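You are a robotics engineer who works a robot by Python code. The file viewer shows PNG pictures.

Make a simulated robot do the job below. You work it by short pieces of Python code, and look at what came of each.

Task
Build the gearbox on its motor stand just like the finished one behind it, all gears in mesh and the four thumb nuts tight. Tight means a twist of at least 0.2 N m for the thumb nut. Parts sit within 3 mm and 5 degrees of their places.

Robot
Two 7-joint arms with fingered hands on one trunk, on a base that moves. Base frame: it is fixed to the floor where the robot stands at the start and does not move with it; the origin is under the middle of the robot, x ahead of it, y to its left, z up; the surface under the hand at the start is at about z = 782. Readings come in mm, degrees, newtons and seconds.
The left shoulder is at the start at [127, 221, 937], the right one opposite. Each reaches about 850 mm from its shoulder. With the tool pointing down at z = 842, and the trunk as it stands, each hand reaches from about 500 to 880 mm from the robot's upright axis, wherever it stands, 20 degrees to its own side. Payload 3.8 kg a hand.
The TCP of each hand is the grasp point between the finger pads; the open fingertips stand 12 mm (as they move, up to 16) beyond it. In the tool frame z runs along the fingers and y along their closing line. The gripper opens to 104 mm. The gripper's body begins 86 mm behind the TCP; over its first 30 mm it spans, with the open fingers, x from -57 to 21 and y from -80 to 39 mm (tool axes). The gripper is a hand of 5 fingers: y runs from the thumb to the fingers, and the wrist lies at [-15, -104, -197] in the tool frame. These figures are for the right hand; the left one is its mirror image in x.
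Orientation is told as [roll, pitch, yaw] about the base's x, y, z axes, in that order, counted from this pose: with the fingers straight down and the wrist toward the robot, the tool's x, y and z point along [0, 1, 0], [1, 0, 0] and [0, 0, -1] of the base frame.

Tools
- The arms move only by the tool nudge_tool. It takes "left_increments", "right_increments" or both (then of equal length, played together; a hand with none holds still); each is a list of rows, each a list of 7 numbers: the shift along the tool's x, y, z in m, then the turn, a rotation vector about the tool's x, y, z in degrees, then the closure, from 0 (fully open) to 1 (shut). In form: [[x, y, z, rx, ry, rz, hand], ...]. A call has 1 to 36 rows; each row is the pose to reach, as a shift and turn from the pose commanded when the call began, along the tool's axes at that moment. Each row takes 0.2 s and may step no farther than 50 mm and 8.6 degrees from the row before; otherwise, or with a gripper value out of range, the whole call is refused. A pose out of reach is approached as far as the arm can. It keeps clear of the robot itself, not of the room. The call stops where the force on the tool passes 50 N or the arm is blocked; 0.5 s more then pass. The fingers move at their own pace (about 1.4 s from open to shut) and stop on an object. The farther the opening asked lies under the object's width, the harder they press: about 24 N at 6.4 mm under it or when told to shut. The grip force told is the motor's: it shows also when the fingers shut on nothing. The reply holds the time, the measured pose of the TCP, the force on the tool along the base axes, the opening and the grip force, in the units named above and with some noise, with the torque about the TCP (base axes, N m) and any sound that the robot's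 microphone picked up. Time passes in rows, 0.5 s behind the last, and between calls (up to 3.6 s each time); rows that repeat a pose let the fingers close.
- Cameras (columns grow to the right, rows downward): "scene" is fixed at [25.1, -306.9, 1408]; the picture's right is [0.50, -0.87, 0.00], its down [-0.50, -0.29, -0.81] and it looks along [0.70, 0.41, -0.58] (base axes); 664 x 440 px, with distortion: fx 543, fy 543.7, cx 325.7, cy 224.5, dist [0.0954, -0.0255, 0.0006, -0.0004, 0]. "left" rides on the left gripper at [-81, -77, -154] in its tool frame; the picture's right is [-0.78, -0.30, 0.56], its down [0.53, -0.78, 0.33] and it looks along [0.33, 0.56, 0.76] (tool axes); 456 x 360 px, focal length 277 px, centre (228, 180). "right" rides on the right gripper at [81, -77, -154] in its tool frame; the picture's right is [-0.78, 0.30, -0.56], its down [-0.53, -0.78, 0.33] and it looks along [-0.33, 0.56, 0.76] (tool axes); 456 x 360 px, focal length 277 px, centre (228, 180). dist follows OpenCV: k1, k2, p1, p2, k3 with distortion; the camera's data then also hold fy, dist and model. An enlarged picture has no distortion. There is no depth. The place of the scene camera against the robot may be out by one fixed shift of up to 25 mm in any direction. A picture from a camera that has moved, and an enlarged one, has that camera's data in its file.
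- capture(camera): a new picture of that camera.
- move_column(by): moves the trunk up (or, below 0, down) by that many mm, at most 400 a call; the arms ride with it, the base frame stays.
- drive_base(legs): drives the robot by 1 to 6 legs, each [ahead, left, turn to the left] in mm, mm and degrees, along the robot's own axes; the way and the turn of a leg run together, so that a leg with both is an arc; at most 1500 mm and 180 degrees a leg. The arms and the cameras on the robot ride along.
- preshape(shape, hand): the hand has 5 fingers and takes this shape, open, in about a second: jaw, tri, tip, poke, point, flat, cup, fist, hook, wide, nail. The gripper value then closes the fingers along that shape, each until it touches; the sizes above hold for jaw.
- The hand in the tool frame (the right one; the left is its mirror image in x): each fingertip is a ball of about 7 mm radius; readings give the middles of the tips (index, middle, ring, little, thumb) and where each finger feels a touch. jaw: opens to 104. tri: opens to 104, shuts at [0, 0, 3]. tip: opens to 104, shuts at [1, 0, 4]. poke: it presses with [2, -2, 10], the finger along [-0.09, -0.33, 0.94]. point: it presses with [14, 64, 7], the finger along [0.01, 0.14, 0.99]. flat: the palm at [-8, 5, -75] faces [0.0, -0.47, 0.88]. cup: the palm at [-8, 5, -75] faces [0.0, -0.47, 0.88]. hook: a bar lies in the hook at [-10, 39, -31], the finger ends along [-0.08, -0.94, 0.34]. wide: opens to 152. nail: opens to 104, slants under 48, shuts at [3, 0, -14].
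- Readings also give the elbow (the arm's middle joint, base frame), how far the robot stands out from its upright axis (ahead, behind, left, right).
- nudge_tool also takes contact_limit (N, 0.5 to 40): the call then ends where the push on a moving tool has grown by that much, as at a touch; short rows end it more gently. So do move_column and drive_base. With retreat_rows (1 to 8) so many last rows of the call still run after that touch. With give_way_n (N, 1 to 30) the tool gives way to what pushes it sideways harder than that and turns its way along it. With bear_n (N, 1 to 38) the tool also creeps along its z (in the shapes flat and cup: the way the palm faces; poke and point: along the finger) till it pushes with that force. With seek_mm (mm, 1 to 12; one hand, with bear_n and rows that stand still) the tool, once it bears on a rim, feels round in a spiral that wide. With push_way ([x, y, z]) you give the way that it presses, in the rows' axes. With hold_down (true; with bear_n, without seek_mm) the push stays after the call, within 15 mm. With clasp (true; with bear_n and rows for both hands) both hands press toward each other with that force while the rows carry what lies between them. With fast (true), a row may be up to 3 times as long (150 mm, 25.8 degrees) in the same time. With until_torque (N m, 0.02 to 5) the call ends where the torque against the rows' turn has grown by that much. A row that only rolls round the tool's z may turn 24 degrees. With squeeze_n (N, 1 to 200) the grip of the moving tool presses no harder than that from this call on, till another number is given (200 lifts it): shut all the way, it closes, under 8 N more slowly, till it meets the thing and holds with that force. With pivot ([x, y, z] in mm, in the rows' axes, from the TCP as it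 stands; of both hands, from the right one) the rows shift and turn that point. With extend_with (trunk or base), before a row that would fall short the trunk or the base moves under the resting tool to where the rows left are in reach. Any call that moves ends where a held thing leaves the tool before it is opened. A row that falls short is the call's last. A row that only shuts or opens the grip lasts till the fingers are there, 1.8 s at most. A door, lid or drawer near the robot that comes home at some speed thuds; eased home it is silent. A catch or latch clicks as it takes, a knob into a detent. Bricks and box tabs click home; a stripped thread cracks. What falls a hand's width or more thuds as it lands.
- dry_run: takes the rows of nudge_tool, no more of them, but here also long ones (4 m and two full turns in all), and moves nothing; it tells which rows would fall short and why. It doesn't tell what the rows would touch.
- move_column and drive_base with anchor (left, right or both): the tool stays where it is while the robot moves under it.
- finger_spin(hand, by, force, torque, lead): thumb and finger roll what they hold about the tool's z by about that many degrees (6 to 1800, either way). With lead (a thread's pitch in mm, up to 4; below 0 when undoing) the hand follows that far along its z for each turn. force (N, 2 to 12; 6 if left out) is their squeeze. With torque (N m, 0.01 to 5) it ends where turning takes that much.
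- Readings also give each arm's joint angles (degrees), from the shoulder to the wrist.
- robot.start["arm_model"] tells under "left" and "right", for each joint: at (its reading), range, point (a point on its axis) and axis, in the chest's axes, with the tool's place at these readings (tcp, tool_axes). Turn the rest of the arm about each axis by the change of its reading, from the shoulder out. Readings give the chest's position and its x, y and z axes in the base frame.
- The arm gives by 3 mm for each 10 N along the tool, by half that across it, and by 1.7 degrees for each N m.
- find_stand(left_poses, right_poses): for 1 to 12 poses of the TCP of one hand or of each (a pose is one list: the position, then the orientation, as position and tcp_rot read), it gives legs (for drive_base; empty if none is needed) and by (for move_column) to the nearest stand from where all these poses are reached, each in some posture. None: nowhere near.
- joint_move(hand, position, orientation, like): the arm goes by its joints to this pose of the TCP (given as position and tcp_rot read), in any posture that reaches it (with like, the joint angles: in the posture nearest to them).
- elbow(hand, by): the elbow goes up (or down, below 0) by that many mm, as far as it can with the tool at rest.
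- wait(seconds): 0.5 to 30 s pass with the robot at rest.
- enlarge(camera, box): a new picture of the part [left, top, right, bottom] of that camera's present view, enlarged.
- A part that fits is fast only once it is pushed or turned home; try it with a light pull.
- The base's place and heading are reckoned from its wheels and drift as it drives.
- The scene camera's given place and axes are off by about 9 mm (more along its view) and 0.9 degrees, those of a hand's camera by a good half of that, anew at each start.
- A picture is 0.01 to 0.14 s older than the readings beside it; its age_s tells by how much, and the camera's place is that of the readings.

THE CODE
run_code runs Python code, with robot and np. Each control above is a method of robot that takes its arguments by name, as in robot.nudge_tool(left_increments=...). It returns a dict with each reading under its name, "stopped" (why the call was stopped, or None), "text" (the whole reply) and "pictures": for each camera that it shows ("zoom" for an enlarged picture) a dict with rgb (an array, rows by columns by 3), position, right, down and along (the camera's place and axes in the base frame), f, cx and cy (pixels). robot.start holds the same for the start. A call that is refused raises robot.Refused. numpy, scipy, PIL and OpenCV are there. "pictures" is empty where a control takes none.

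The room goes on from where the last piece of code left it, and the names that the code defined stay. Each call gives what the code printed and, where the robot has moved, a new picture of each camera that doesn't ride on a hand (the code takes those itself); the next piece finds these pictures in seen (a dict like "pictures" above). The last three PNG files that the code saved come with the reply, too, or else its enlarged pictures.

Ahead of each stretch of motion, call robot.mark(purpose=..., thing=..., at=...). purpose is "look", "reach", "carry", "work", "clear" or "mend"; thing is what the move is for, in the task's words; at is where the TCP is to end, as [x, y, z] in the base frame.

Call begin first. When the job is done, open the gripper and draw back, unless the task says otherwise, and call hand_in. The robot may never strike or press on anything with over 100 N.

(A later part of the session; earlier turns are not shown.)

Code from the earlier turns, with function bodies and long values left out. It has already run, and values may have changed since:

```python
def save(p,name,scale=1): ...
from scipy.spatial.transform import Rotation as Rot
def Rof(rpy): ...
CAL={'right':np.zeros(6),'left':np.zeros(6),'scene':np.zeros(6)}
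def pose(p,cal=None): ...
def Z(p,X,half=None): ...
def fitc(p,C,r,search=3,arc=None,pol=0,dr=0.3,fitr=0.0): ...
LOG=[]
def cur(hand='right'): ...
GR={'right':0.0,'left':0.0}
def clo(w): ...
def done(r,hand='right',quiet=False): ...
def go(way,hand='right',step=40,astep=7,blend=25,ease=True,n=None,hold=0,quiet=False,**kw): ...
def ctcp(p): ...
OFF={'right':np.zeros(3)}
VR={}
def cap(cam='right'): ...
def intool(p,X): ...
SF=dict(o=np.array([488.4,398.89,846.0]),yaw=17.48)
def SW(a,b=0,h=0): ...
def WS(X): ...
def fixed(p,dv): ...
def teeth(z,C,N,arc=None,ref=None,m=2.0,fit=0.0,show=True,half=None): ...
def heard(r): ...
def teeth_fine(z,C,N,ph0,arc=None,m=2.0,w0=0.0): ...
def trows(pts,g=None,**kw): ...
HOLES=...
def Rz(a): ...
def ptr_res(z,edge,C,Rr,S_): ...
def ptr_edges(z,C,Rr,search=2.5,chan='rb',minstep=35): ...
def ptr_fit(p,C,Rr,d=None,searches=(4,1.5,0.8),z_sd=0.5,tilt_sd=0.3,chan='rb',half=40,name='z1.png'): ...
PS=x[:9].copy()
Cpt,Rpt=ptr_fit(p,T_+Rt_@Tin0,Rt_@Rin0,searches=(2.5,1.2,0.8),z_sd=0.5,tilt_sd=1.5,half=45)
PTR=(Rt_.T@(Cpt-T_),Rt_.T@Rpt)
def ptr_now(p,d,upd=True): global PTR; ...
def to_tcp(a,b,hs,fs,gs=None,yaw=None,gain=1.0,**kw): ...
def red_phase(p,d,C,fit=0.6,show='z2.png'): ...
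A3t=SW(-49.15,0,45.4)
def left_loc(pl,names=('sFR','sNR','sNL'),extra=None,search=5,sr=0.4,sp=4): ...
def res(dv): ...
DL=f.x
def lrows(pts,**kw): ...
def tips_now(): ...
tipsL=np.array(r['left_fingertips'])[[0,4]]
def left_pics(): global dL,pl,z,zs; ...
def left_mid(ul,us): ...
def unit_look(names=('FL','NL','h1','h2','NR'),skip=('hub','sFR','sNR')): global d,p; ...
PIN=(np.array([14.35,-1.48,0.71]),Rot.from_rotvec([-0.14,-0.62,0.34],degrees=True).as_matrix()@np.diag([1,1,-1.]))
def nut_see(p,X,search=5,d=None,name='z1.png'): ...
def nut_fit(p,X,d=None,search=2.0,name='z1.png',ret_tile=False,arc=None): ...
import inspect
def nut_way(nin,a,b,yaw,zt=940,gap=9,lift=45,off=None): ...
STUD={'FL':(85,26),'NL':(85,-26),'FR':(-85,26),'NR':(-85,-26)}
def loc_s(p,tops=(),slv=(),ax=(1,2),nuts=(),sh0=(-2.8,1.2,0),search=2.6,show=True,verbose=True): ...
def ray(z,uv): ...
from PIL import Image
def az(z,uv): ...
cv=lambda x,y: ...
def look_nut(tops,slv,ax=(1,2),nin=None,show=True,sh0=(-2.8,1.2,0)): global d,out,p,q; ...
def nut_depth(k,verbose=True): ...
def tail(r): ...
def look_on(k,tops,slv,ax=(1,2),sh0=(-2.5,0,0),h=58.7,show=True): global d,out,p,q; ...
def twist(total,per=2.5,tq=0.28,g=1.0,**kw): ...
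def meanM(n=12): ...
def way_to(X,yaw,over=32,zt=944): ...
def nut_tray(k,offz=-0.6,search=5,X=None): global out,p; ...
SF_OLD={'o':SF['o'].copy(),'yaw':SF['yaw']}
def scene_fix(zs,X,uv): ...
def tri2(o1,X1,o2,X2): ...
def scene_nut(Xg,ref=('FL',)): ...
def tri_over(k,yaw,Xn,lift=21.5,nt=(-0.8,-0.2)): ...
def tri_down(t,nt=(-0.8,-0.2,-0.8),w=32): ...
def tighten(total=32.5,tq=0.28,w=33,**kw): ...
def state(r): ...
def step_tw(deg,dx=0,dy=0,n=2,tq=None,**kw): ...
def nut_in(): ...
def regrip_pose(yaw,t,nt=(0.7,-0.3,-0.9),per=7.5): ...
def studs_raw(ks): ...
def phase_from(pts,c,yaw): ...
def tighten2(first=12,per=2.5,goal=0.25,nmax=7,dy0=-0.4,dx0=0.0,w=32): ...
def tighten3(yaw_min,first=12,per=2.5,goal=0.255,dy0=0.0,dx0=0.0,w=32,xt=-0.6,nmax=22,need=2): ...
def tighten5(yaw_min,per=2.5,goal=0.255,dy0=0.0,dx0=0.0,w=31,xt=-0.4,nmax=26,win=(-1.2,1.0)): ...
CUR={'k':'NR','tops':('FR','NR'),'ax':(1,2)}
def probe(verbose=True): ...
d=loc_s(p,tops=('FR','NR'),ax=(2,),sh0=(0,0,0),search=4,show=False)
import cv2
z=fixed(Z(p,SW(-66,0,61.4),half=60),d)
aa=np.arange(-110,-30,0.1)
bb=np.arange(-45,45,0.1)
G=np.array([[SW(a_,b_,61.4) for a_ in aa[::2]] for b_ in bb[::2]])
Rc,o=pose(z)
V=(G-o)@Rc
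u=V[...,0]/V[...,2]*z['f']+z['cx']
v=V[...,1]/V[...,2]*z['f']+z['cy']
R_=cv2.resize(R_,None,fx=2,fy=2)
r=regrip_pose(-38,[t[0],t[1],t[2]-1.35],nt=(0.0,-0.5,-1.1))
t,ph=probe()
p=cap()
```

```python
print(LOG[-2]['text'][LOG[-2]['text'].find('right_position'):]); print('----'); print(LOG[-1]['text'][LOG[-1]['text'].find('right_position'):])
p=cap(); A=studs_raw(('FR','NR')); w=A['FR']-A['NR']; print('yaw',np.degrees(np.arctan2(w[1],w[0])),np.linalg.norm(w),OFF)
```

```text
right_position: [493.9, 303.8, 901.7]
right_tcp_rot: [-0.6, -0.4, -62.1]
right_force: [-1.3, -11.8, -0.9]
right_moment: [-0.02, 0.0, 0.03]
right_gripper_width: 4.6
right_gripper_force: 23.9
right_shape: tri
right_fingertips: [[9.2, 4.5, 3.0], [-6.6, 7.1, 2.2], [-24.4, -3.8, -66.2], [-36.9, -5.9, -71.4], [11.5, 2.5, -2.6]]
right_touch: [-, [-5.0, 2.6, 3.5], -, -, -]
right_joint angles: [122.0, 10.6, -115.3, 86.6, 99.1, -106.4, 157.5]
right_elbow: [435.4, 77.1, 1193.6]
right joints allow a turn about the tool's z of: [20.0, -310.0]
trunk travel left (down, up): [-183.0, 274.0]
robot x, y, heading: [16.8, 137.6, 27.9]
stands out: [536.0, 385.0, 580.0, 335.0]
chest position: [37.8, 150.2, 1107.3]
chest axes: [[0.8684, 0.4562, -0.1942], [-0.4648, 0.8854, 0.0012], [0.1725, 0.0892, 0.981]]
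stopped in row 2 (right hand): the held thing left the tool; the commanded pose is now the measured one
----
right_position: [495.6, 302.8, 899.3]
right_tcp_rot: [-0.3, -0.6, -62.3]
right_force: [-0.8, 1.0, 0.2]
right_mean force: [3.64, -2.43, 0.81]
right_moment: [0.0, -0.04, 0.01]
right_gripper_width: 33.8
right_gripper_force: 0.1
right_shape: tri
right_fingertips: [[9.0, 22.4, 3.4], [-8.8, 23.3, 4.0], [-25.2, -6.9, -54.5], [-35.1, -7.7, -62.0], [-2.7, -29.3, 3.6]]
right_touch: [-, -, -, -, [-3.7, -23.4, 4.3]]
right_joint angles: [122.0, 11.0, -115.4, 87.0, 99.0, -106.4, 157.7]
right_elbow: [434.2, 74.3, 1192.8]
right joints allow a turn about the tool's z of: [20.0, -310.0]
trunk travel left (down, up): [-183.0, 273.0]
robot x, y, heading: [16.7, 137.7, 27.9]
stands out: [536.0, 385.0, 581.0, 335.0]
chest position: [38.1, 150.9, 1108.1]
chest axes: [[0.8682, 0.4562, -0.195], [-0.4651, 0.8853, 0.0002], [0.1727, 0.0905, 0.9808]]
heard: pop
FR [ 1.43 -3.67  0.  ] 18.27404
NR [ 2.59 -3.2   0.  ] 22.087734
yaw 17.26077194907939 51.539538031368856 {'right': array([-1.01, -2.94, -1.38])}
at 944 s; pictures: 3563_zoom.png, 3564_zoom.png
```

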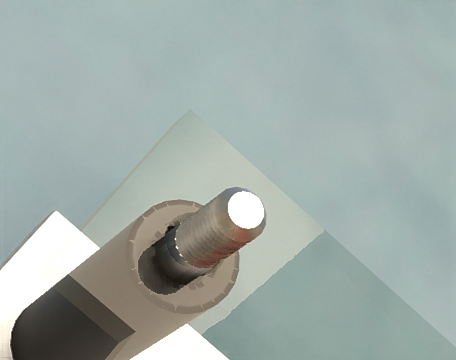

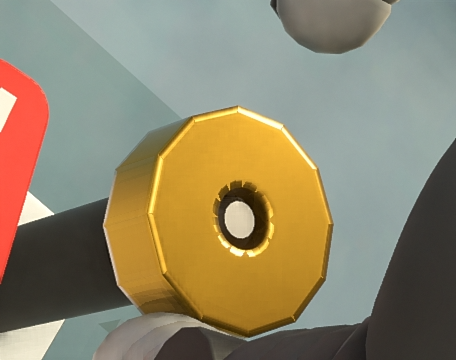

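```python
X=SW(-13.12,0,45.4); z=Z(p,X); C2,rr,s_=fitc(z,X,1.85,search=5,pol=-1); print(WS(C2),s_)
v=C2-(A['FR']+A['NR'])/2; print('yaw by axle',np.degrees(np.arctan2(v[1],v[0]))-90,np.linalg.norm(v[:2]))
SF['yaw']=17.2
sh=np.mean([A[k]-SW(*STUD[k],57.35) for k in ('FR','NR')],0); SF['o']=SF['o']+sh+np.array([0.3,-0.8,0]); print(SF,SF['o']-SF_OLD['o'])
d=loc_s(p,tops=('FR','NR'),ax=(2,),sh0=(0,0,0),search=4); q=fixed(p,d); print(OFF, WS(ctcp(q)[0]))
def rectS(z,a0,a1,b0,b1,h,sc=10,grid=10):
    aa=np.arange(a0,a1,1/sc); bb=np.arange(b0,b1,1/sc); ea=SW(1,0,0)-SW(0,0,0); eb=SW(0,1,0)-SW(0,0,0)
    G=SW(0,0,h)+aa[None,:,None]*ea+bb[:,None,None]*eb; Rc,o=pose(z); V=(G-o)@Rc
    u=V[...,0]/V[...,2]*z['f']+z['cx']; v=V[...,1]/V[...,2]*z['f']+z['cy']
    R_=cv2.remap(z['rgb'],u.astype(np.float32),v.astype(np.float32),cv2.INTER_CUBIC)
    if grid:
        for a_ in range(int(np.ceil(a0/grid))*grid,int(a1),grid):
            x=int((a_-a0)*sc); cv2.line(R_,(x,0),(x,R_.shape[0]),(0,255,255),1); cv2.putText(R_,str(a_),(x+2,14),0,0.5,(255,255,0),1)
        for b_ in range(int(np.ceil(b0/grid))*grid,int(b1),grid):
            y=int((b_-b0)*sc); cv2.line(R_,(0,y),(R_.shape[1],y),(0,255,255),1); cv2.putText(R_,str(b_),(2,y-2),0,0.5,(255,255,0),1)
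    return R_
z=fixed(Z(p,SW(-60,0,55),half=60),d)
Image.fromarray(rectS(z,-110,-30,-45,45,61.4)).save('a.png')
z=Z(p,SW(-42,5,35),half=62); save(z,'b.png',2)
```

```text
[-11.64  -1.33  45.4 ] 14.1758
yaw by axle 16.856218144985135 71.37726758583923
{'o': array([488.18, 402.13, 845.64]), 'yaw': 17.2} [-0.42  3.34  0.  ]
locate [ 0.03 -0.03 -0.05  0.54 -0.71 -0.85] {'topFR': 0.05, 'topNR': 0.03, 'ax2': 0.43}
{'right': array([-1.46, -2.84, -2.54])} [-94.81 -20.05  56.2 ]
at 944 s; pictures: loc.png, a.png, b.png
```

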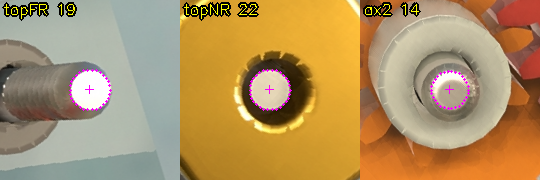

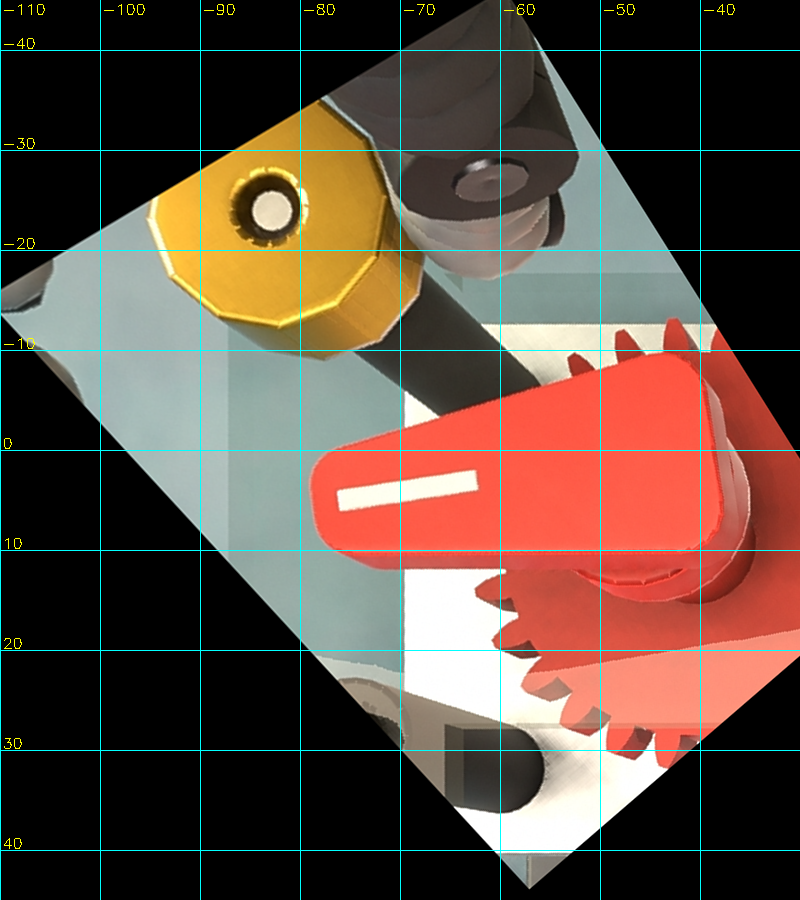

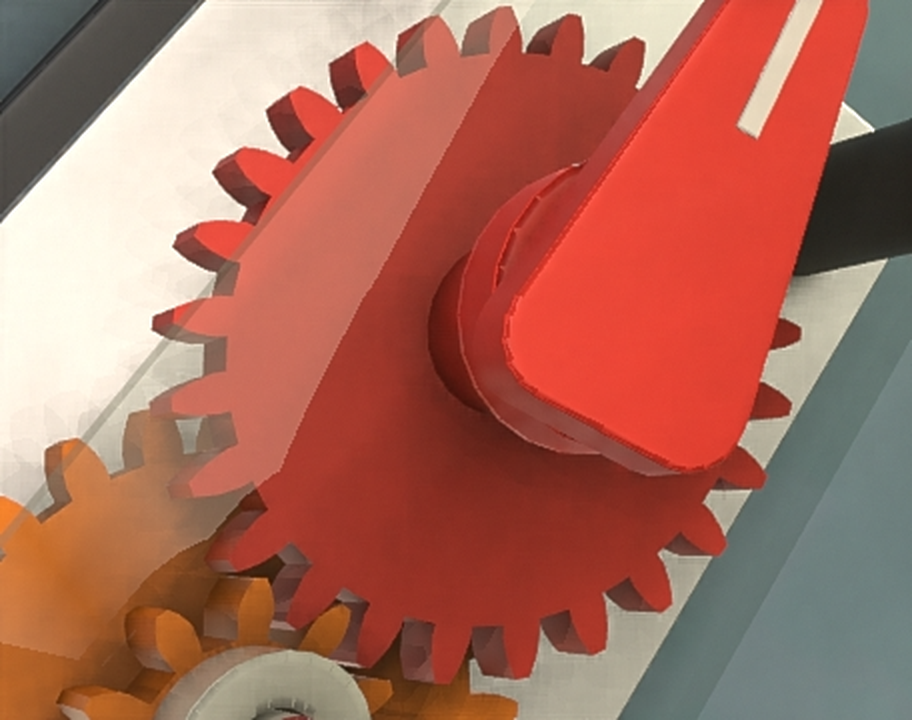

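```python
vk=[k for k,v in VR.items() if np.allclose(v[0],[490.5,310.6,903.1],atol=0.05)][-1]; m0=VR[vk][2]
o0=pose(m0,CAL['right']+np.array([-0.04,0,0.05,1.77,0.15,0.62]))[1]
def WS_(X,o,yaw):
    y=np.radians(yaw); v=np.array(X)-o; return np.array([v@[-np.sin(y),np.cos(y),0],v@[np.cos(y),np.sin(y),0],v[2]])
c0=WS_(o0,np.array([489.87,401.51,845.64]),18.55); c1=WS(pose(q)[1]); print(c0,c1)
def unp(c,pts,h):
    P=np.array([[a_,b_,61.4] for a_,b_ in pts]); Q=c+(P-c)*((h-c[2])/(61.4-c[2])); v=Q[:,:2]-[-49.12,0]
    an=np.degrees(np.arctan2(v[:,1],-v[:,0])); print(np.round(np.linalg.norm(v,axis=1),1),np.round(an,1),np.round(an%(360/26),1))
unp(c0,[(-64.5,13.2),(-63.1,18.7),(-60.6,23.6),(-56.8,27.8)],27.2)
unp(c1,[(-62.5,14.0),(-60.7,19.2),(-57.6,24.0),(-53.7,27.8)],27.2)
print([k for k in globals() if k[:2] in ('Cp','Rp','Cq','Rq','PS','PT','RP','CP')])
print(PS); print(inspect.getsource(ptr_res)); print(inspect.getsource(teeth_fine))
```

```text
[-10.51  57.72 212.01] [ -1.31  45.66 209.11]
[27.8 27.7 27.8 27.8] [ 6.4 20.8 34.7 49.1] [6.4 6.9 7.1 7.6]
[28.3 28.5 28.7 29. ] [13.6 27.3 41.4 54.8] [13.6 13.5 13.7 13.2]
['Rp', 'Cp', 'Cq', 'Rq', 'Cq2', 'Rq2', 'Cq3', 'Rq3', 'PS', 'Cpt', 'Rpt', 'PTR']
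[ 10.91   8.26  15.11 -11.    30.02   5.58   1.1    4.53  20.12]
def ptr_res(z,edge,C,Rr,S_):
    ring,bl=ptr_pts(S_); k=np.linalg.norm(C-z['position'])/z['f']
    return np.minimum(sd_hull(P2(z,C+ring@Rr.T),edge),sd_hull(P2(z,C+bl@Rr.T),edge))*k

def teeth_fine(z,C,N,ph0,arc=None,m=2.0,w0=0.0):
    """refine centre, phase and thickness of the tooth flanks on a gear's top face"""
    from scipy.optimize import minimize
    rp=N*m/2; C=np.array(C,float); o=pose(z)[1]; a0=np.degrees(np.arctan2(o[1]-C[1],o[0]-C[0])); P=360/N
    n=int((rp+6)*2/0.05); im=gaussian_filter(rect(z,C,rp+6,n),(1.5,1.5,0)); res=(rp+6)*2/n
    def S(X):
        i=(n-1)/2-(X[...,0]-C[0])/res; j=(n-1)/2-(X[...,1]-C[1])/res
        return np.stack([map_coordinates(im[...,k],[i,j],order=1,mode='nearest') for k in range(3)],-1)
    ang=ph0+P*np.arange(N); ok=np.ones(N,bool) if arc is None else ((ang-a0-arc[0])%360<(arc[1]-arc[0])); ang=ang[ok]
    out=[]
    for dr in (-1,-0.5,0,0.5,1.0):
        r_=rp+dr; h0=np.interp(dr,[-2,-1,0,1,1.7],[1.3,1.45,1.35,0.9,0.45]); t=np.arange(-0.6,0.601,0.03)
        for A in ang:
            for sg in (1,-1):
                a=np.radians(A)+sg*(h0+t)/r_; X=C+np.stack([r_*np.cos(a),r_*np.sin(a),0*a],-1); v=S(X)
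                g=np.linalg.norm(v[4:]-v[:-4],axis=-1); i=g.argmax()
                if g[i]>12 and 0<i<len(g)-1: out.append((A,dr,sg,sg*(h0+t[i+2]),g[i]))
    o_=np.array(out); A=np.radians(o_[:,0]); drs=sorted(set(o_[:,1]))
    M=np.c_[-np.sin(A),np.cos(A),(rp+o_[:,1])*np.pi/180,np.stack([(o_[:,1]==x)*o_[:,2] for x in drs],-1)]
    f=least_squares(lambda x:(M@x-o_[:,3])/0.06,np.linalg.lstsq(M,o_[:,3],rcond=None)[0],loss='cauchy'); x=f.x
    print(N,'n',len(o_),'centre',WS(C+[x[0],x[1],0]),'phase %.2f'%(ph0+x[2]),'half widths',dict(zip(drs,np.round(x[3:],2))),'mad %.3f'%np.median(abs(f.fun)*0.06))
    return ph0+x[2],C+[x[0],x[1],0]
at 944 s; pictures: none, as the robot has not moved
```

```python
print(WS(Cpt),np.degrees(np.arctan2(Rpt[1,0],Rpt[0,0])),PTR)
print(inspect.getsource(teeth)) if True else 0
z=fixed(Z(p,SW(-46,5,27.2),half=62),d)
ph,c,t_=teeth(z,SW(-49.12,0.5,27.2),26,arc=(-110,110),fit=1.2); Image.fromarray(t_).save('z2.png')
phr,cr=teeth_fine(z,c,26,ph,arc=(-110,110))
yaw_p=17.2-90-8.5
Cp_,Rp_=ptr_fit(p,SW(-49.12,0.8,WS(Cpt)[2]),Rot.from_rotvec([0,0,17.2-90+8.5],degrees=True).as_matrix(),d=d,half=45); print(WS(Cp_))
```

```text
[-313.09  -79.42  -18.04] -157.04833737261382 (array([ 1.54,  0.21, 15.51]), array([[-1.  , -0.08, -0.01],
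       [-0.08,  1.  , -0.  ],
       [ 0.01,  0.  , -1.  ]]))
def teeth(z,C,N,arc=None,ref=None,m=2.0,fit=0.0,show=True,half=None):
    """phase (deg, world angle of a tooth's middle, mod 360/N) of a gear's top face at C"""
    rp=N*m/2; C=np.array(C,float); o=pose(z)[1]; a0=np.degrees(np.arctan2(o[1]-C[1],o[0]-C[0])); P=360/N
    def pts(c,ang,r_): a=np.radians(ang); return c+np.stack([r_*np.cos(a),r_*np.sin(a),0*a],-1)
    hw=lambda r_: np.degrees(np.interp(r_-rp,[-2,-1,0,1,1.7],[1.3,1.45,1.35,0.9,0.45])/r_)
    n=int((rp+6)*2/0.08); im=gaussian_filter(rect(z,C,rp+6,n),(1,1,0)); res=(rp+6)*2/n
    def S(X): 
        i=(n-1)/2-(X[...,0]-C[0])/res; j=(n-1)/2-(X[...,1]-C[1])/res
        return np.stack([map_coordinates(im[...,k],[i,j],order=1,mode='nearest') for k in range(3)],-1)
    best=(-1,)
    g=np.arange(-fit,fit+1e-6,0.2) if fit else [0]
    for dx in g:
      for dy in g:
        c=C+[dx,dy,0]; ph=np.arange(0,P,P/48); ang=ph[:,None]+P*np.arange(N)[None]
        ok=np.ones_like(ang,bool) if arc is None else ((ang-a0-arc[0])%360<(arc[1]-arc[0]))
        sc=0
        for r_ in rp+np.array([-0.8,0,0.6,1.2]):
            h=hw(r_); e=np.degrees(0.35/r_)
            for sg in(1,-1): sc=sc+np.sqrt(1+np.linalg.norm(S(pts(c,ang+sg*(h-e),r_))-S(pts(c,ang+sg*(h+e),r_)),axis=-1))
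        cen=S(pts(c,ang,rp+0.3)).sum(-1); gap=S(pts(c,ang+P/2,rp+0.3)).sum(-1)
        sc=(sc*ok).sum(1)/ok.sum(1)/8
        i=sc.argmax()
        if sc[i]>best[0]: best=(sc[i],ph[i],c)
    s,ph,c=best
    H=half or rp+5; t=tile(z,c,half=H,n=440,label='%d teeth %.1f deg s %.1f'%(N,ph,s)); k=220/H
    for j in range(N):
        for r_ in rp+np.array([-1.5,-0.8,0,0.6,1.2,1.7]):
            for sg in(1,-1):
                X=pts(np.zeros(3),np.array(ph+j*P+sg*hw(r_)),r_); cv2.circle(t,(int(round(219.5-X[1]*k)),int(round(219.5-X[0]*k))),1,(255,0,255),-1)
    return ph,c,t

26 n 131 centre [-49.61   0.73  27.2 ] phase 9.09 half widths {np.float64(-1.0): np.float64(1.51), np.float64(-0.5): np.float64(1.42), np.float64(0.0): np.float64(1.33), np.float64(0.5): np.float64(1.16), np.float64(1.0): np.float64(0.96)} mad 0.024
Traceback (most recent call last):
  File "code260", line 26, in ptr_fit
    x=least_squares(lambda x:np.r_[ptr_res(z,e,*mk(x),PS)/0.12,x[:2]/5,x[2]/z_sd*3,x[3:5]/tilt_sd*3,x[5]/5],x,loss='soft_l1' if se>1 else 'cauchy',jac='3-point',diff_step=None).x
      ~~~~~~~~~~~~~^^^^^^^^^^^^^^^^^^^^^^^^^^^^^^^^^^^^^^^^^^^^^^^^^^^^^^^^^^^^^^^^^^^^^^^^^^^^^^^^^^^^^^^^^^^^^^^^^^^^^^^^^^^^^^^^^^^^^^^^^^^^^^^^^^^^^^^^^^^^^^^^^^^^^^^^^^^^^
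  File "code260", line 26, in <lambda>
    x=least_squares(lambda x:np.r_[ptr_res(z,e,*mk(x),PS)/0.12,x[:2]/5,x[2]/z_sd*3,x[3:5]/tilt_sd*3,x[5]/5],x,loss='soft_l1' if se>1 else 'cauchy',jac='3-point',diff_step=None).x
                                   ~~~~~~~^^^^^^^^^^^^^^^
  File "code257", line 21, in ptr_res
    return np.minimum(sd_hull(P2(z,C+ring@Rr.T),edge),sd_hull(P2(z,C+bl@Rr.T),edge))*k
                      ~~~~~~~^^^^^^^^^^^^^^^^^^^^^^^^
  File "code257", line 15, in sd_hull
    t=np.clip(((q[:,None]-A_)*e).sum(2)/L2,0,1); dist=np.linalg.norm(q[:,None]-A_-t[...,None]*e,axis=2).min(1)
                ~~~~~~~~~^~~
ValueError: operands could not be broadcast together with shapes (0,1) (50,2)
at 944 s; pictures: z2.png
```

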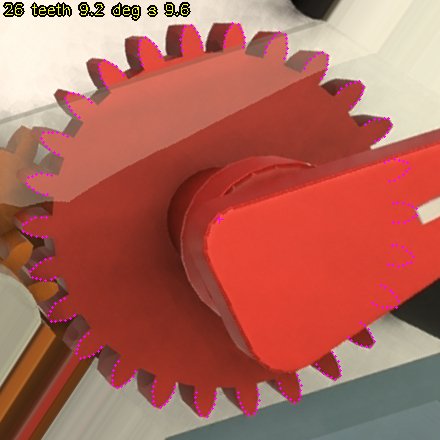

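```python
for L in LOG:
    if 495<L['clock']<560:
        hs=[l for l in L['text'].split('\n') if 'heard' in l or 'stopped' in l]
        print(round(L['clock'],1),'R',L['right_position'],L['right_tcp_rot'][2],L['right_shape'],'w',L['right_gripper_width'],'F',L['right_force'],'| L',L['left_position'],L['left_tcp_rot'],'w',L['left_gripper_width'],L['left_gripper_force'],'F',L['left_force'],[h[:40] for h in hs])
print(HOLES); print(DL,tipsL,A3t,WS_(A3t,SF_OLD['o'],SF_OLD['yaw']),PIN)
```

```text
495.5 R [502.3, 348.8, 916.2] 19.7 tip w 15.5 F [0.1, -0.8, -0.5] | L [289.4, 617.6, 1040.9] [0.0, 0.1, 27.8] w 103.9 0.1 F [-0.1, 0.8, 0.1] []
497.5 R [502.0, 346.8, 912.8] 19.7 tip w 15.4 F [-0.3, 0.1, -1.3] | L [289.3, 617.5, 1040.9] [0.0, 0.1, 27.8] w 103.9 0.1 F [-0.3, -0.1, -0.6] ['stopped in row 7 (right hand): the force']
499.2 R [503.6, 347.5, 910.6] 19.7 tip w 16.2 F [-1.0, 0.6, 0.1] | L [289.4, 617.5, 1040.9] [0.0, 0.1, 27.8] w 103.9 0.1 F [0.7, 0.0, -0.9] ['heard: pop']
501.4 R [503.1, 349.7, 905.2] 19.8 tip w 14.8 F [0.0, -1.1, 4.9] | L [289.0, 616.6, 1040.9] [0.0, 0.0, 27.8] w 103.9 0.0 F [0.1, 0.4, -0.1] ['heard: snap']
503.9 R [503.5, 347.2, 933.0] 19.7 tip w 38.2 F [-0.1, 0.6, 0.3] | L [289.4, 616.8, 1040.8] [0.0, 0.1, 27.8] w 103.9 0.1 F [0.0, 0.0, -0.1] []
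504.8 R [503.7, 347.3, 933.0] 19.7 tri w 94.1 F [0.1, -1.1, 0.3] | L [289.4, 616.8, 1040.8] [0.0, 0.1, 27.8] w 103.9 0.0 F [0.1, -0.9, -0.2] []
506.8 R [490.5, 383.6, 903.1] 17.1 tri w 63.8 F [0.4, 0.3, -0.5] | L [289.4, 616.8, 1040.8] [0.0, 0.1, 27.8] w 103.9 0.0 F [-0.2, -0.9, -0.4] []
508.1 R [492.0, 382.5, 889.3] 17.2 tri w 60.9 F [0.4, -0.5, -0.8] | L [289.4, 616.9, 1040.8] [0.0, 0.1, 27.8] w 103.9 0.0 F [0.0, -0.5, -0.2] []
509.8 R [492.4, 382.7, 889.3] 17.2 tri w 44.2 F [1.6, -0.1, 0.5] | L [289.5, 616.8, 1040.8] [0.0, 0.1, 27.8] w 103.9 0.1 F [-0.6, -0.5, 0.7] []
511.3 R [492.3, 383.3, 897.4] 17.2 tri w 43.8 F [-0.2, 0.0, -1.2] | L [290.4, 616.8, 1039.7] [0.0, 0.1, 27.8] w 103.9 0.0 F [0.2, 0.3, 1.0] []
514.3 R [492.0, 382.2, 937.8] 17.1 tri w 43.8 F [0.3, 0.3, -1.3] | L [290.3, 616.7, 1039.8] [0.0, 0.1, 27.8] w 103.9 0.0 F [0.2, -0.9, -0.5] []
515.3 R [491.8, 382.7, 938.0] 17.2 tri w 43.8 F [0.1, -0.7, -0.7] | L [290.2, 616.7, 1039.8] [0.0, -0.1, 27.8] w 103.3 0.0 F [0.3, 0.1, 0.2] []
518.4 R [566.9, 139.8, 938.1] 17.2 tri w 44.8 F [-0.2, 0.2, -1.4] | L [503.2, 351.8, 934.3] [0.1, 0.1, 17.6] w 0.3 0.0 F [-0.9, -1.2, -1.0] []
519.9 R [567.0, 139.8, 938.0] 17.2 tri w 45.1 F [0.3, 0.5, -1.6] | L [503.0, 350.7, 905.0] [0.1, 0.1, 17.6] w 0.0 23.9 F [-0.1, -0.5, -0.1] []
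524.2 R [567.0, 139.8, 938.0] 17.2 tri w 44.8 F [0.1, -0.2, -0.6] | L [503.3, 350.4, 905.1] [0.1, 0.1, 17.6] w 18.3 0.1 F [-0.6, -0.1, 0.0] []
525.8 R [567.1, 139.9, 938.1] 17.2 tri w 44.4 F [-0.3, 0.5, -1.0] | L [501.9, 351.1, 884.2] [0.2, -0.1, 17.5] w 18.8 0.0 F [0.8, -0.3, -0.8] []
527.5 R [567.0, 139.8, 938.0] 17.2 tri w 44.4 F [-0.4, 0.0, -0.3] | L [501.7, 351.0, 884.1] [0.2, 0.0, 17.7] w 3.5 5.9 F [0.1, 0.4, 0.8] []
530.0 R [566.7, 139.8, 938.2] 17.2 tri w 44.2 F [0.6, -0.3, -1.2] | L [501.8, 349.0, 884.2] [0.2, 0.0, 17.7] w 2.8 6.1 F [-0.8, 1.0, 2.9] ['heard: snap', 'stopped in row 8 (left hand): the force ']
532.9 R [567.0, 139.7, 938.0] 17.2 tri w 43.9 F [0.0, 0.0, -0.9] | L [502.8, 350.7, 927.3] [0.2, 0.0, 17.7] w 25.3 0.2 F [0.0, -0.1, 0.5] []
536.1 R [494.8, 384.4, 938.8] 17.5 tri w 43.9 F [0.4, 0.2, -0.7] | L [301.6, 601.0, 1033.0] [-0.5, 0.3, 26.6] w 99.6 0.0 F [0.4, -0.3, 0.1] []
537.6 R [492.9, 381.6, 922.1] 17.7 tri w 43.2 F [-1.1, -0.8, -0.7] | L [301.8, 600.8, 1033.0] [-0.4, 0.4, 26.6] w 99.6 0.0 F [-0.2, 0.4, 0.1] []
538.8 R [492.4, 383.2, 919.5] 17.5 tri w 43.2 F [-0.2, 0.7, -0.7] | L [301.7, 600.8, 1033.0] [-0.4, 0.4, 26.6] w 99.6 0.2 F [-0.1, 0.3, 0.4] []
540.8 R [492.9, 383.9, 910.8] 17.5 tri w 43.2 F [-0.5, -0.1, -1.3] | L [301.9, 600.9, 1032.7] [-0.4, 0.4, 26.6] w 99.6 0.1 F [0.6, 0.0, 0.0] []
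542.9 R [492.7, 381.7, 902.6] 17.2 tri w 43.2 F [0.4, -0.3, -0.8] | L [301.7, 600.8, 1033.0] [-0.4, 0.4, 26.6] w 99.6 0.0 F [-0.1, 0.2, -0.2] []
544.5 R [492.6, 384.2, 900.0] 17.2 tri w 43.2 F [-0.3, -0.4, -0.4] | L [301.7, 600.8, 1033.0] [-0.4, 0.4, 26.6] w 99.6 0.0 F [-0.2, 0.2, 0.2] []
545.5 R [492.2, 381.6, 896.3] 17.2 tri w 43.2 F [0.0, 0.0, -1.3] | L [301.7, 600.8, 1033.0] [-0.4, 0.4, 26.6] w 99.6 0.0 F [-1.0, 0.1, 0.3] []
547.6 R [492.4, 383.4, 890.1] 17.2 tri w 43.2 F [0.1, 0.0, -0.2] | L [301.7, 600.8, 1033.0] [-0.4, 0.4, 26.6] w 99.6 0.0 F [0.3, -0.1, -0.3] []
550.3 R [492.9, 382.9, 940.5] 17.2 tri w 49.8 F [0.2, -0.1, -0.4] | L [301.8, 600.9, 1033.0] [-0.4, 0.4, 26.6] w 99.6 0.0 F [-0.3, 0.2, -0.7] []
551.2 R [492.8, 382.8, 940.2] 17.2 tip w 92.8 F [-0.4, 0.7, 0.3] | L [301.7, 600.8, 1033.1] [-0.4, 0.4, 26.6] w 99.6 0.1 F [0.8, 0.2, 0.4] []
555.1 R [795.5, 13.5, 827.5] 50.0 tip w 31.8 F [1.1, 0.5, -0.2] | L [222.9, 653.2, 1041.3] [-0.4, 0.2, 26.7] w 99.6 0.1 F [-0.5, -0.4, -0.6] []
556.6 R [798.3, 14.3, 800.0] 49.9 tip w 33.5 F [0.2, 0.0, -0.3] | L [223.1, 653.1, 1041.1] [-0.4, 0.4, 26.6] w 99.6 0.1 F [0.2, 0.6, -0.5] []
557.9 R [798.2, 13.2, 798.4] 49.9 tip w 21.2 F [-0.5, 0.6, 0.5] | L [223.0, 653.1, 1041.1] [-0.4, 0.4, 26.6] w 99.6 0.1 F [-0.3, -0.2, 0.1] []
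{'FL': ((85, 26), 3.58), 'NL': ((85, -26), 3.58), 'FR': ((-85, 26), 3.58), 'NR': ((-85, -26), 3.58), 'h1': ((20.83, 0), 3.58), 'h2': ((-13.17, 0), 3.58), 'big': ((-49.17, 0), 8.15)}
[2.12 2.78 0.53] [[ -0.9  15.    4.3]
 [  0.1 -17.3   2.7]] [503.38 351.91 891.04] [-49.15   0.    45.4 ] (array([14.35, -1.48,  0.71]), array([[ 1.  , -0.01,  0.01],
       [ 0.01,  1.  , -0.  ],
       [ 0.01, -0.  , -1.  ]]))
at 944 s; pictures: none, as the robot has not moved
```

```python
def probe(verbose=True):
    p_=cap(); d_=loc_s(p_,tops=CUR['tops'],ax=CUR['ax'],sh0=(0,0,0),search=4,show=False,verbose=False); q_=fixed(p_,d_)
    X=SW(*STUD[CUR['k']],57.35); z=fixed(Z(p_,X),d_); C,rr,s_=fitc(z,X,2.0,search=2,pol=-1); t=intool(q_,C)
    o_=nut_fit(p_,C+[0,0,1.5],d=d_,search=0.8)
    if verbose: print('   stud in tool',t,'s %.0f'%s_,'ph %.1f (%.1f)'%(o_[1],o_[2]),'OFF',OFF['right'])
    return t,float(o_[1])
CUR={'k':'NR','tops':('FR','NR'),'ax':(2,)}
t,ph=probe()
P0,Rt=cur(); robot.mark(purpose="mend",thing="thumb nut",at=(P0+Rt@t).tolist())
Xn=P0+Rt@np.array([t[0],t[1],t[2]-1.35]); Pn=Xn-Rof([0,0,-78])@np.array([-0.3,-0.5,-1.1])
r=go([(P0*0.35+Pn*0.65+[0,0,0.5],-65),(Pn,-78)],n=4,blend=3); print(r['right_fingertips']); heard(r)
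t,ph=probe(); p=cap(); save(p,'a.png',2)
```

```text
stud in tool [ -3.97 -10.73  -1.19] s 22 ph 8.5 (8.0) OFF [-1.45 -2.83 -2.54]
t 945.0 P [485.3, 314.3, 902.0] rot [0.0, 0.8, -77.8] F [-0.2, -0.8, -0.5] M [-0.01, 0.02, 0.01] w 30.4 g 0.0 stop None ["right joints allow a turn about the tool's z of: [20.0, -330.0]"] {"right joints allow a turn about the tool's z of": [20.0, -330.0]}
[[9.0, 22.4, 3.4], [-8.8, 23.3, 4.0], [-25.2, -6.9, -54.5], [-35.1, -7.7, -62.0], [-0.1, -24.2, 3.0]]
[]
   stud in tool [0.36 4.04 0.18] s 13 ph 8.0 (7.5) OFF [-1.87 -2.79 -1.24]
at 945 s; pictures: scene, z1.png, a.png
```

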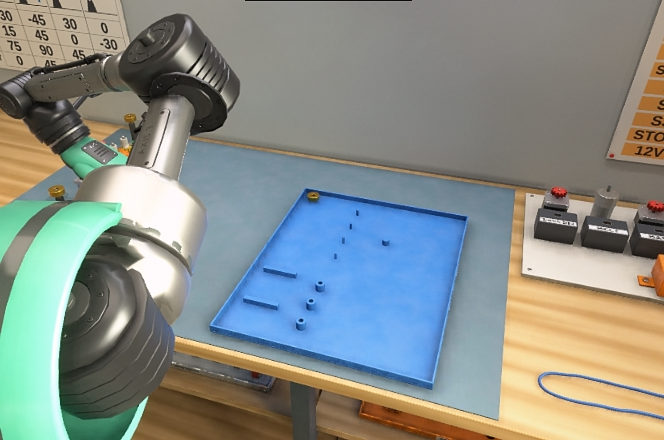

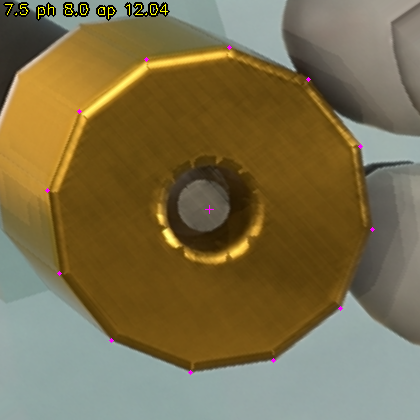

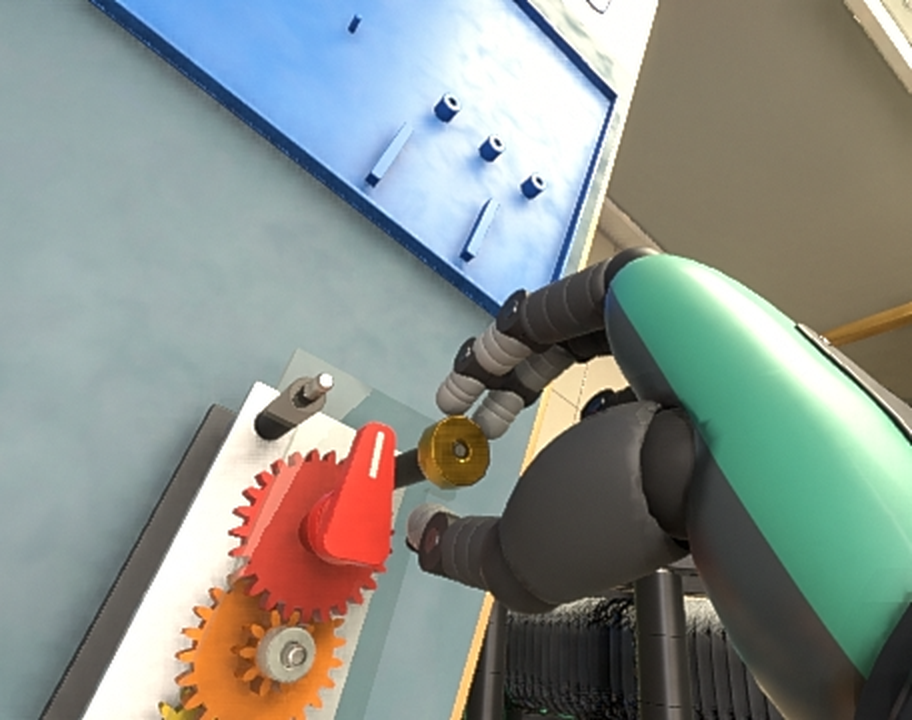

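```python
def turn_nut(sg,yaw_end,per=3.0,fast=6.0,goal=None,w=31,xt=0.0,nmax=30,win=1.7,d0=(0,0)):
    """sg=+1 tighten (clockwise), -1 undo; mirror-symmetric watching"""
    hist=[]
    r=robot.nudge_tool(right_increments=[[d0[0]/1000,d0[1]/1000,0,0,0,0,1.0]]*4,squeeze_n=24); GR['right']=1.0; done(r,quiet=True); state(r); t,ph=probe()
    if not -1.1<sg*t[0]<win: print('off centre in the grip'); return None
    y0=r['right_tcp_rot'][2]; turned=0.0; php=ph; slip=False
    r=step_tw(sg*5,n=3,dx=float(np.clip(0.5*(t[0]-xt)-0.3*sg,-0.6,0.6)))
    for i in range(nmax+1):
        ft=np.array(r['right_fingertips']); Ft=cur()[1].T@np.array(r['right_force']); Fx=Ft[0]
        if r['stopped'] or ft[4,1]>-10: slip=True; print('SLIPPED'); break
        t,ph=probe(); M=sg*(r['right_moment'][2]+(t[0]*Ft[1]-t[1]*Ft[0])/1000)
        dph=(-sg*(ph-php)+10)%30-10; php=ph; turned+=dph; hist.append((round(float(M),3),round(turned,1)))
        bad=min(ft[0,1],ft[1,1])-t[1]<9.5 or abs(t[0])>3.0 or abs(Fx)>8.5 or ft[0,0]<5.5 or ft[1,0]>-5.5
        if sg>0: fin=(len(hist)>1 and (M+hist[-2][0])/2>=goal) or M>=goal+0.02
        else: fin=turned>6 and len(hist)>1 and (M+hist[-2][0])/2<0.10
        moving=turned>3 and dph>1.2
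        a_=4.5 if abs(y0-r['right_tcp_rot'][2])<8 else (fast if moving and sg<0 else per)
        a_=min(a_,sg*(r['right_tcp_rot'][2]-yaw_end))
        if fin or bad or i==nmax or a_<1.2: print('END',round(M,3),'done' if fin else '','bad' if bad else ''); break
        e=t[0]-xt; dx=float(np.clip(0.45*e,-0.7,0.7)) if abs(e)>0.6 and (abs(Fx)<5.5 or Fx*e>0) else 0.0
        r=step_tw(sg*a_,dx=dx,n=2)
    if not slip:
        r=trows([(0,0,0,clo(w))]); heard(r); t,ph=probe()
    print(hist,'final ph',ph); return hist
r=trows([(0.3,2.2,0,GR['right']),(0.6,3.6,0,GR['right'])]); t,ph=probe()
```

```text
t 945.6 P [488.3, 312.3, 903.0] rot [0.0, 0.8, -77.8] F [-0.6, 0.0, -0.6] M [0.02, 0.0, 0.0] w 30.4 g 0.1 stop None ["right joints allow a turn about the tool's z of: [20.0, -330.0]"] {"right joints allow a turn about the tool's z of": [20.0, -330.0]}
   stud in tool [-1.74  1.02  0.56] s 12 ph 8.0 (7.8) OFF [-1.63 -2.26 -0.56]
at 946 s; pictures: scene, z1.png
```

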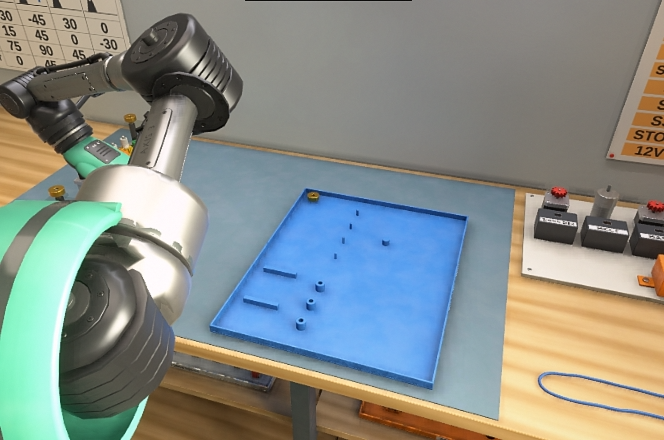

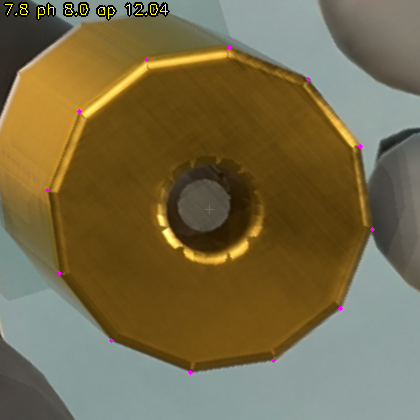

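```python
robot.mark(purpose="mend",thing="thumb nut",at=cur()[0].tolist())
H=turn_nut(-1,-34,xt=0.0,win=2.2,d0=(-0.2,0.6))
p=cap(); save(p,'a.png',2)
```

```text
yaw -77.7 Mz 0.03 F_tool [-0.21 -0.46 -0.69] g 19.3 tips [[8.9, 13.4, 2.5], [-9.7, 14.8, 4.1], [-0.2, -15.8, 2.4]] touch [[4.7, 10.0, 3.2], [-7.1, 12.2, 4.1], None, None, [0.0, -11.2, 3.3]]
   stud in tool [-1.47  0.56  0.41] s 12 ph 7.5 (5.2) OFF [-1.57 -2.26 -0.6 ]
   yaw -73.1 Mz -0.04 F_tool [-1.2  -0.15  0.41] g 16.3 tips [[8.6, 14.4, 3.1], [-9.1, 14.6, 3.7], [0.8, -16.3, 3.3]] touch [[6.0, 10.9, 3.9], [-6.2, 12.4, 3.5], None, None, [0.2, -11.4, 2.6]]
   stud in tool [-0.59  0.59  0.54] s 12 ph 8.0 (5.3) OFF [-1.84 -2.73 -1.13]
   yaw -68.6 Mz -0.08 F_tool [-2.72 -1.28  0.  ] g 24.5 tips [[9.1, 14.3, 3.9], [-9.6, 13.8, 4.2], [1.8, -14.6, 2.4]] touch [[6.6, 11.2, 4.2], [-6.3, 11.4, 4.3], None, None, [2.2, -10.9, 3.0]]
   stud in tool [-0.11  0.52  0.51] s 14 ph 9.5 (5.1) OFF [-1.87 -2.71 -1.11]
   yaw -65.6 Mz -0.13 F_tool [-1.82 -3.02  0.42] g 24.3 tips [[9.1, 14.3, 3.9], [-9.4, 14.3, 3.8], [2.5, -14.6, 2.6]] touch [[6.3, 10.6, 3.8], [-6.8, 10.6, 4.3], None, None, [2.9, -11.0, 3.1]]
   stud in tool [0.06 0.44 0.5 ] s 15 ph 8.0 (4.9) OFF [-1.91 -2.69 -0.5 ]
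   yaw -62.8 Mz -0.18 F_tool [-1.06 -0.78 -0.29] g 24.1 tips [[9.1, 14.3, 3.9], [-9.8, 13.3, 4.5], [2.5, -14.6, 2.6]] touch [[6.1, 10.2, 4.7], [-7.6, 10.8, 3.8], None, None, [2.2, -10.9, 3.2]]
   stud in tool [0.13 0.41 0.6 ] s 17 ph 9.0 (4.9) OFF [-1.95 -2.72 -0.5 ]
   yaw -60.0 Mz -0.20 F_tool [-0.41 -2.08  0.21] g 23.9 tips [[9.1, 14.3, 3.9], [-9.7, 13.4, 3.6], [2.5, -14.6, 2.6]] touch [[6.2, 10.0, 3.7], [-8.1, 10.6, 4.2], None, None, [1.7, -10.7, 3.1]]
   stud in tool [-0.25  0.31  0.93] s 21 ph 9.5 (4.9) OFF [-1.95 -2.81 -0.72]
   yaw -57.0 Mz -0.18 F_tool [-0.03  0.22  0.3 ] g 23.9 tips [[8.8, 13.4, 3.1], [-9.7, 13.4, 3.6], [2.5, -14.6, 2.6]] touch [[6.6, 8.9, 3.7], [-9.7, 10.1, 4.1], None, None, [1.9, -10.6, 2.8]]
   stud in tool [-1.06  0.15  0.93] s 24 ph 10.0 (4.8) OFF [-1.66 -2.33 -1.13]
   yaw -53.8 Mz -0.21 F_tool [ 5.3  -1.82 -0.26] g 24.0 tips [[9.3, 11.7, 3.3], [-9.7, 15.1, 4.0], [1.2, -15.1, 3.5]] touch [[6.3, 9.1, 3.5], [-9.3, 10.8, 3.4], None, None, [0.1, -10.5, 2.1]]
   stud in tool [-1.77  0.27  0.94] s 25 ph 15.5 (4.9) OFF [-1.71 -2.44 -1.24]
   yaw -47.8 Mz -0.11 F_tool [ 6.56 -1.87  1.04] g 23.9 tips [[9.2, 12.9, 2.9], [-9.7, 15.1, 4.0], [1.2, -15.1, 3.5]] touch [[6.6, 8.5, 3.2], [-8.7, 11.4, 4.2], None, None, [0.0, -10.8, 3.2]]
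   stud in tool [-1.89  0.47  0.92] s 25 ph 21.0 (5.0) OFF [-2.1  -2.75 -0.02]
   yaw -41.7 Mz -0.11 F_tool [ 7.5  -1.19  0.98] g 24.1 tips [[9.2, 12.9, 2.9], [-9.9, 15.0, 5.7], [0.1, -15.1, 2.5]] touch [[6.0, 8.9, 3.5], [-8.2, 11.0, 5.0], None, None, [-0.7, -11.5, 2.5]]
   stud in tool [-2.32  0.62  0.78] s 24 ph 0.0 (5.2) OFF [-2.16 -2.77  0.1 ]
   yaw -35.4 Mz -0.09 F_tool [ 8.96 -1.21 -0.3 ] g 24.2 tips [[9.6, 11.8, 2.3], [-9.3, 16.0, 5.1], [-1.8, -15.3, 3.4]] touch [[6.5, 8.9, 2.9], [-7.8, 12.2, 4.9], None, None, [-2.8, -11.0, 2.3]]
   stud in tool [-2.57  0.78  0.88] s 25 ph 14.0 (5.2) OFF [-2.04 -1.63 -1.2 ]
END 0.094  bad
t 956.9 P [487.4, 312.5, 903.4] rot [0.6, 0.3, -35.5] F [0.4, -0.9, 0.5] M [0.01, -0.01, -0.02] w 31.5 g 0.1 stop None ["right joints allow a turn about the tool's z of: [60.0, -290.0]"] {'right_mean force': [1.32, 2.78, -0.48], "right joints allow a turn about the tool's z of": [60.0, -290.0]}
['right_mean force: [1.32, 2.78, -0.48]']
   stud in tool [-1.52  0.08  1.29] s 25 ph 4.5 (8.4) OFF [-1.9  -2.01 -0.9 ]
[(0.039, 0.5), (0.078, 2.0), (0.129, 0.5), (0.18, 1.5), (0.199, 2.0), (0.18, 2.5), (0.208, 8.0), (0.11, 13.5), (0.112, 22.5), (0.094, 36.5)] final ph 4.5
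at 957 s; pictures: scene, z1.png, a.png
```

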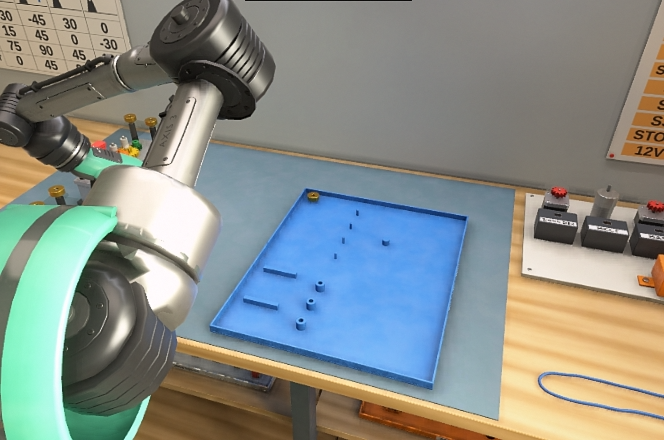

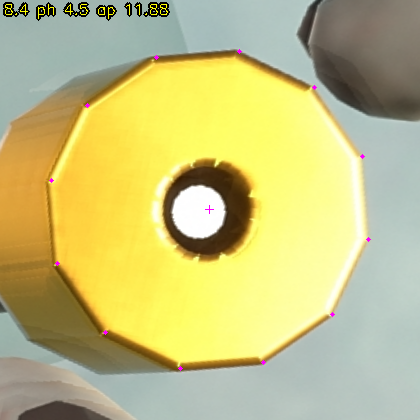

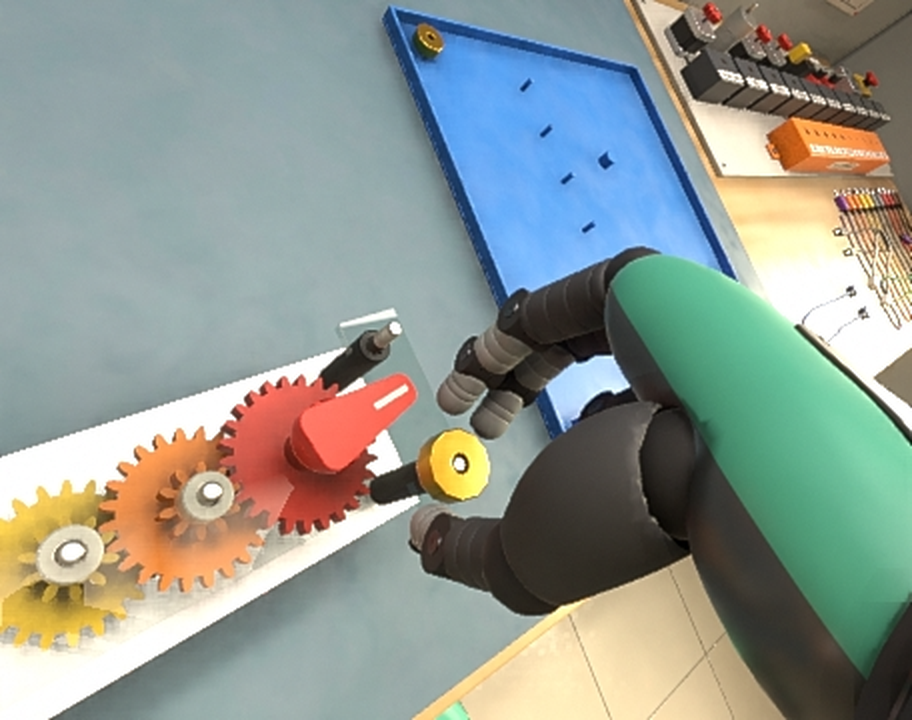

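```python
OFFN=np.array([-1.2,-2.3,-0.9])
def hover_nut(k,yaw,over=17,zt=934,w=33,purpose="mend",nt=(0,-0.3,-1.0)):
    Tn=SW(*STUD[k],58.7)-Rof([0,0,yaw])@np.array(nt)+OFFN; P0=cur()[0]
    robot.mark(purpose=purpose,thing="thumb nut",at=Tn.tolist())
    r=go([([P0[0],P0[1],zt],None,clo(w)),([Tn[0],Tn[1],zt+2],yaw,clo(w)),(Tn+[0,0,over],yaw,clo(w))],blend=10); heard(r); print('off aim',cur()[0]-Tn-[0,0,over]); return r
r=hover_nut('NL',-3.5)
p=cap(); A=studs_raw(('FL','NL')); w=A['FL']-A['NL']; print('yaw',np.degrees(np.arctan2(w[1],w[0])),np.linalg.norm(w),OFF)
CUR={'k':'NL','tops':('FL','NL'),'ax':()}; t,ph=probe(); save(p,'a.png',2)
```

```text
t 959.1 P [436.1, 471.6, 916.8] rot [-0.3, 0.2, -3.5] F [-0.6, -0.2, -0.6] M [0.0, 0.01, -0.04] w 33.0 g 0.0 stop None ["right joints allow a turn about the tool's z of: [50.0, -170.0]"] {"right joints allow a turn about the tool's z of": [50.0, -170.0]}
[]
off aim [-1.21 -1.73 -2.64]
FL [1.66 0.49 0.  ] 25.329119
NL [1.7  0.77 0.  ] 23.718
yaw 17.154910148644525 51.72571146074522 {'right': array([-2.45, -3.35, -1.  ])}
   stud in tool [ 2.13  0.25 15.69] s 23 ph 20.5 (7.4) OFF [-1.84 -1.98 -1.89]
at 959 s; pictures: scene, z1.png, a.png
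```

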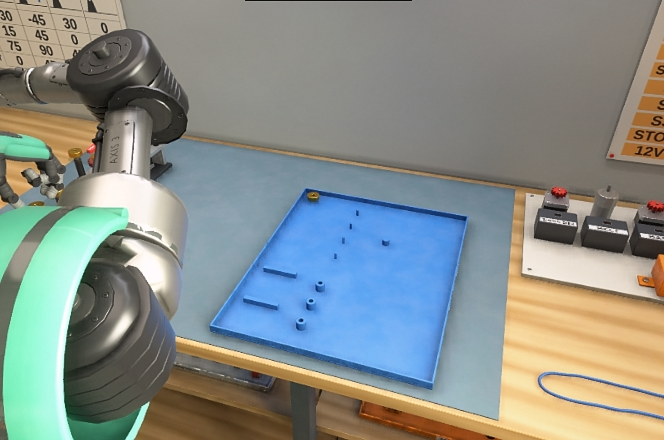

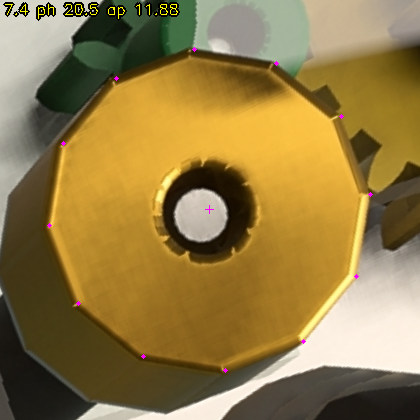

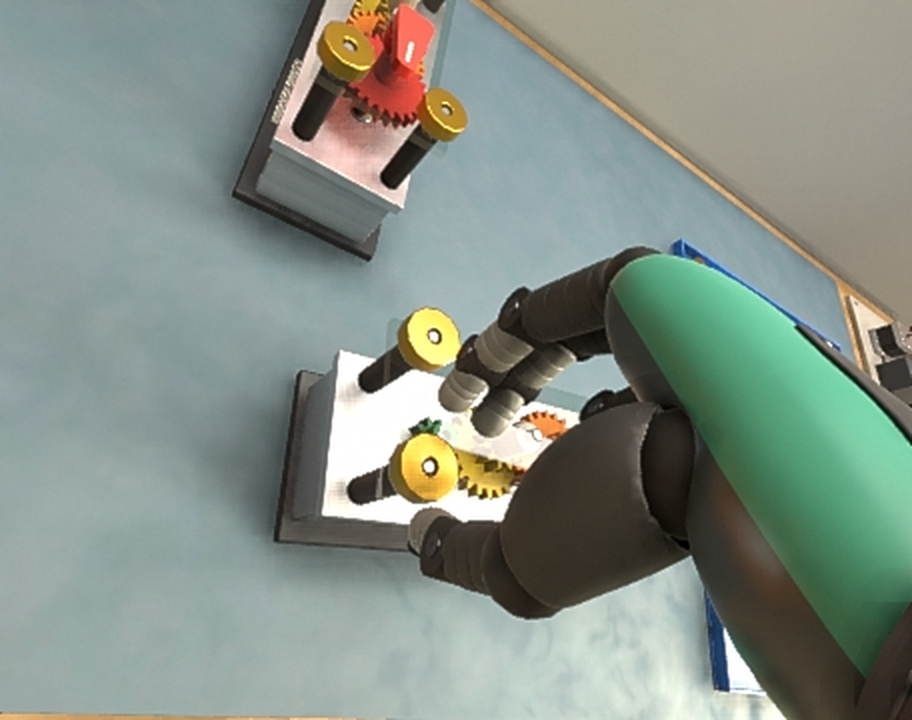

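```python
def sink_on(t,nt=(-0.8,-0.2,0.5),gain=0.8,g=None):
    e=np.array(t)-nt; c=e[:2]*gain; g=GR['right'] if g is None else g
    return trows([(c[0],c[1],e[2]*f,g) for f in (0.1,0.35,0.65,0.9,1.0)],contact_limit=3)
r=sink_on(t-[0,0,0.4]); t,ph=probe()
```

```text
t 960.6 P [436.0, 473.6, 902.4] rot [-0.3, 0.2, -3.5] F [0.5, 0.8, 0.4] M [-0.04, 0.0, -0.01] w 33.0 g 0.2 stop None ["right joints allow a turn about the tool's z of: [50.0, -170.0]"] {"right joints allow a turn about the tool's z of": [50.0, -170.0]}
   stud in tool [-0.13  0.33  1.6 ] s 21 ph 20.5 (7.4) OFF [-1.87 -2.22 -2.19]
at 961 s; pictures: scene, z1.png
```

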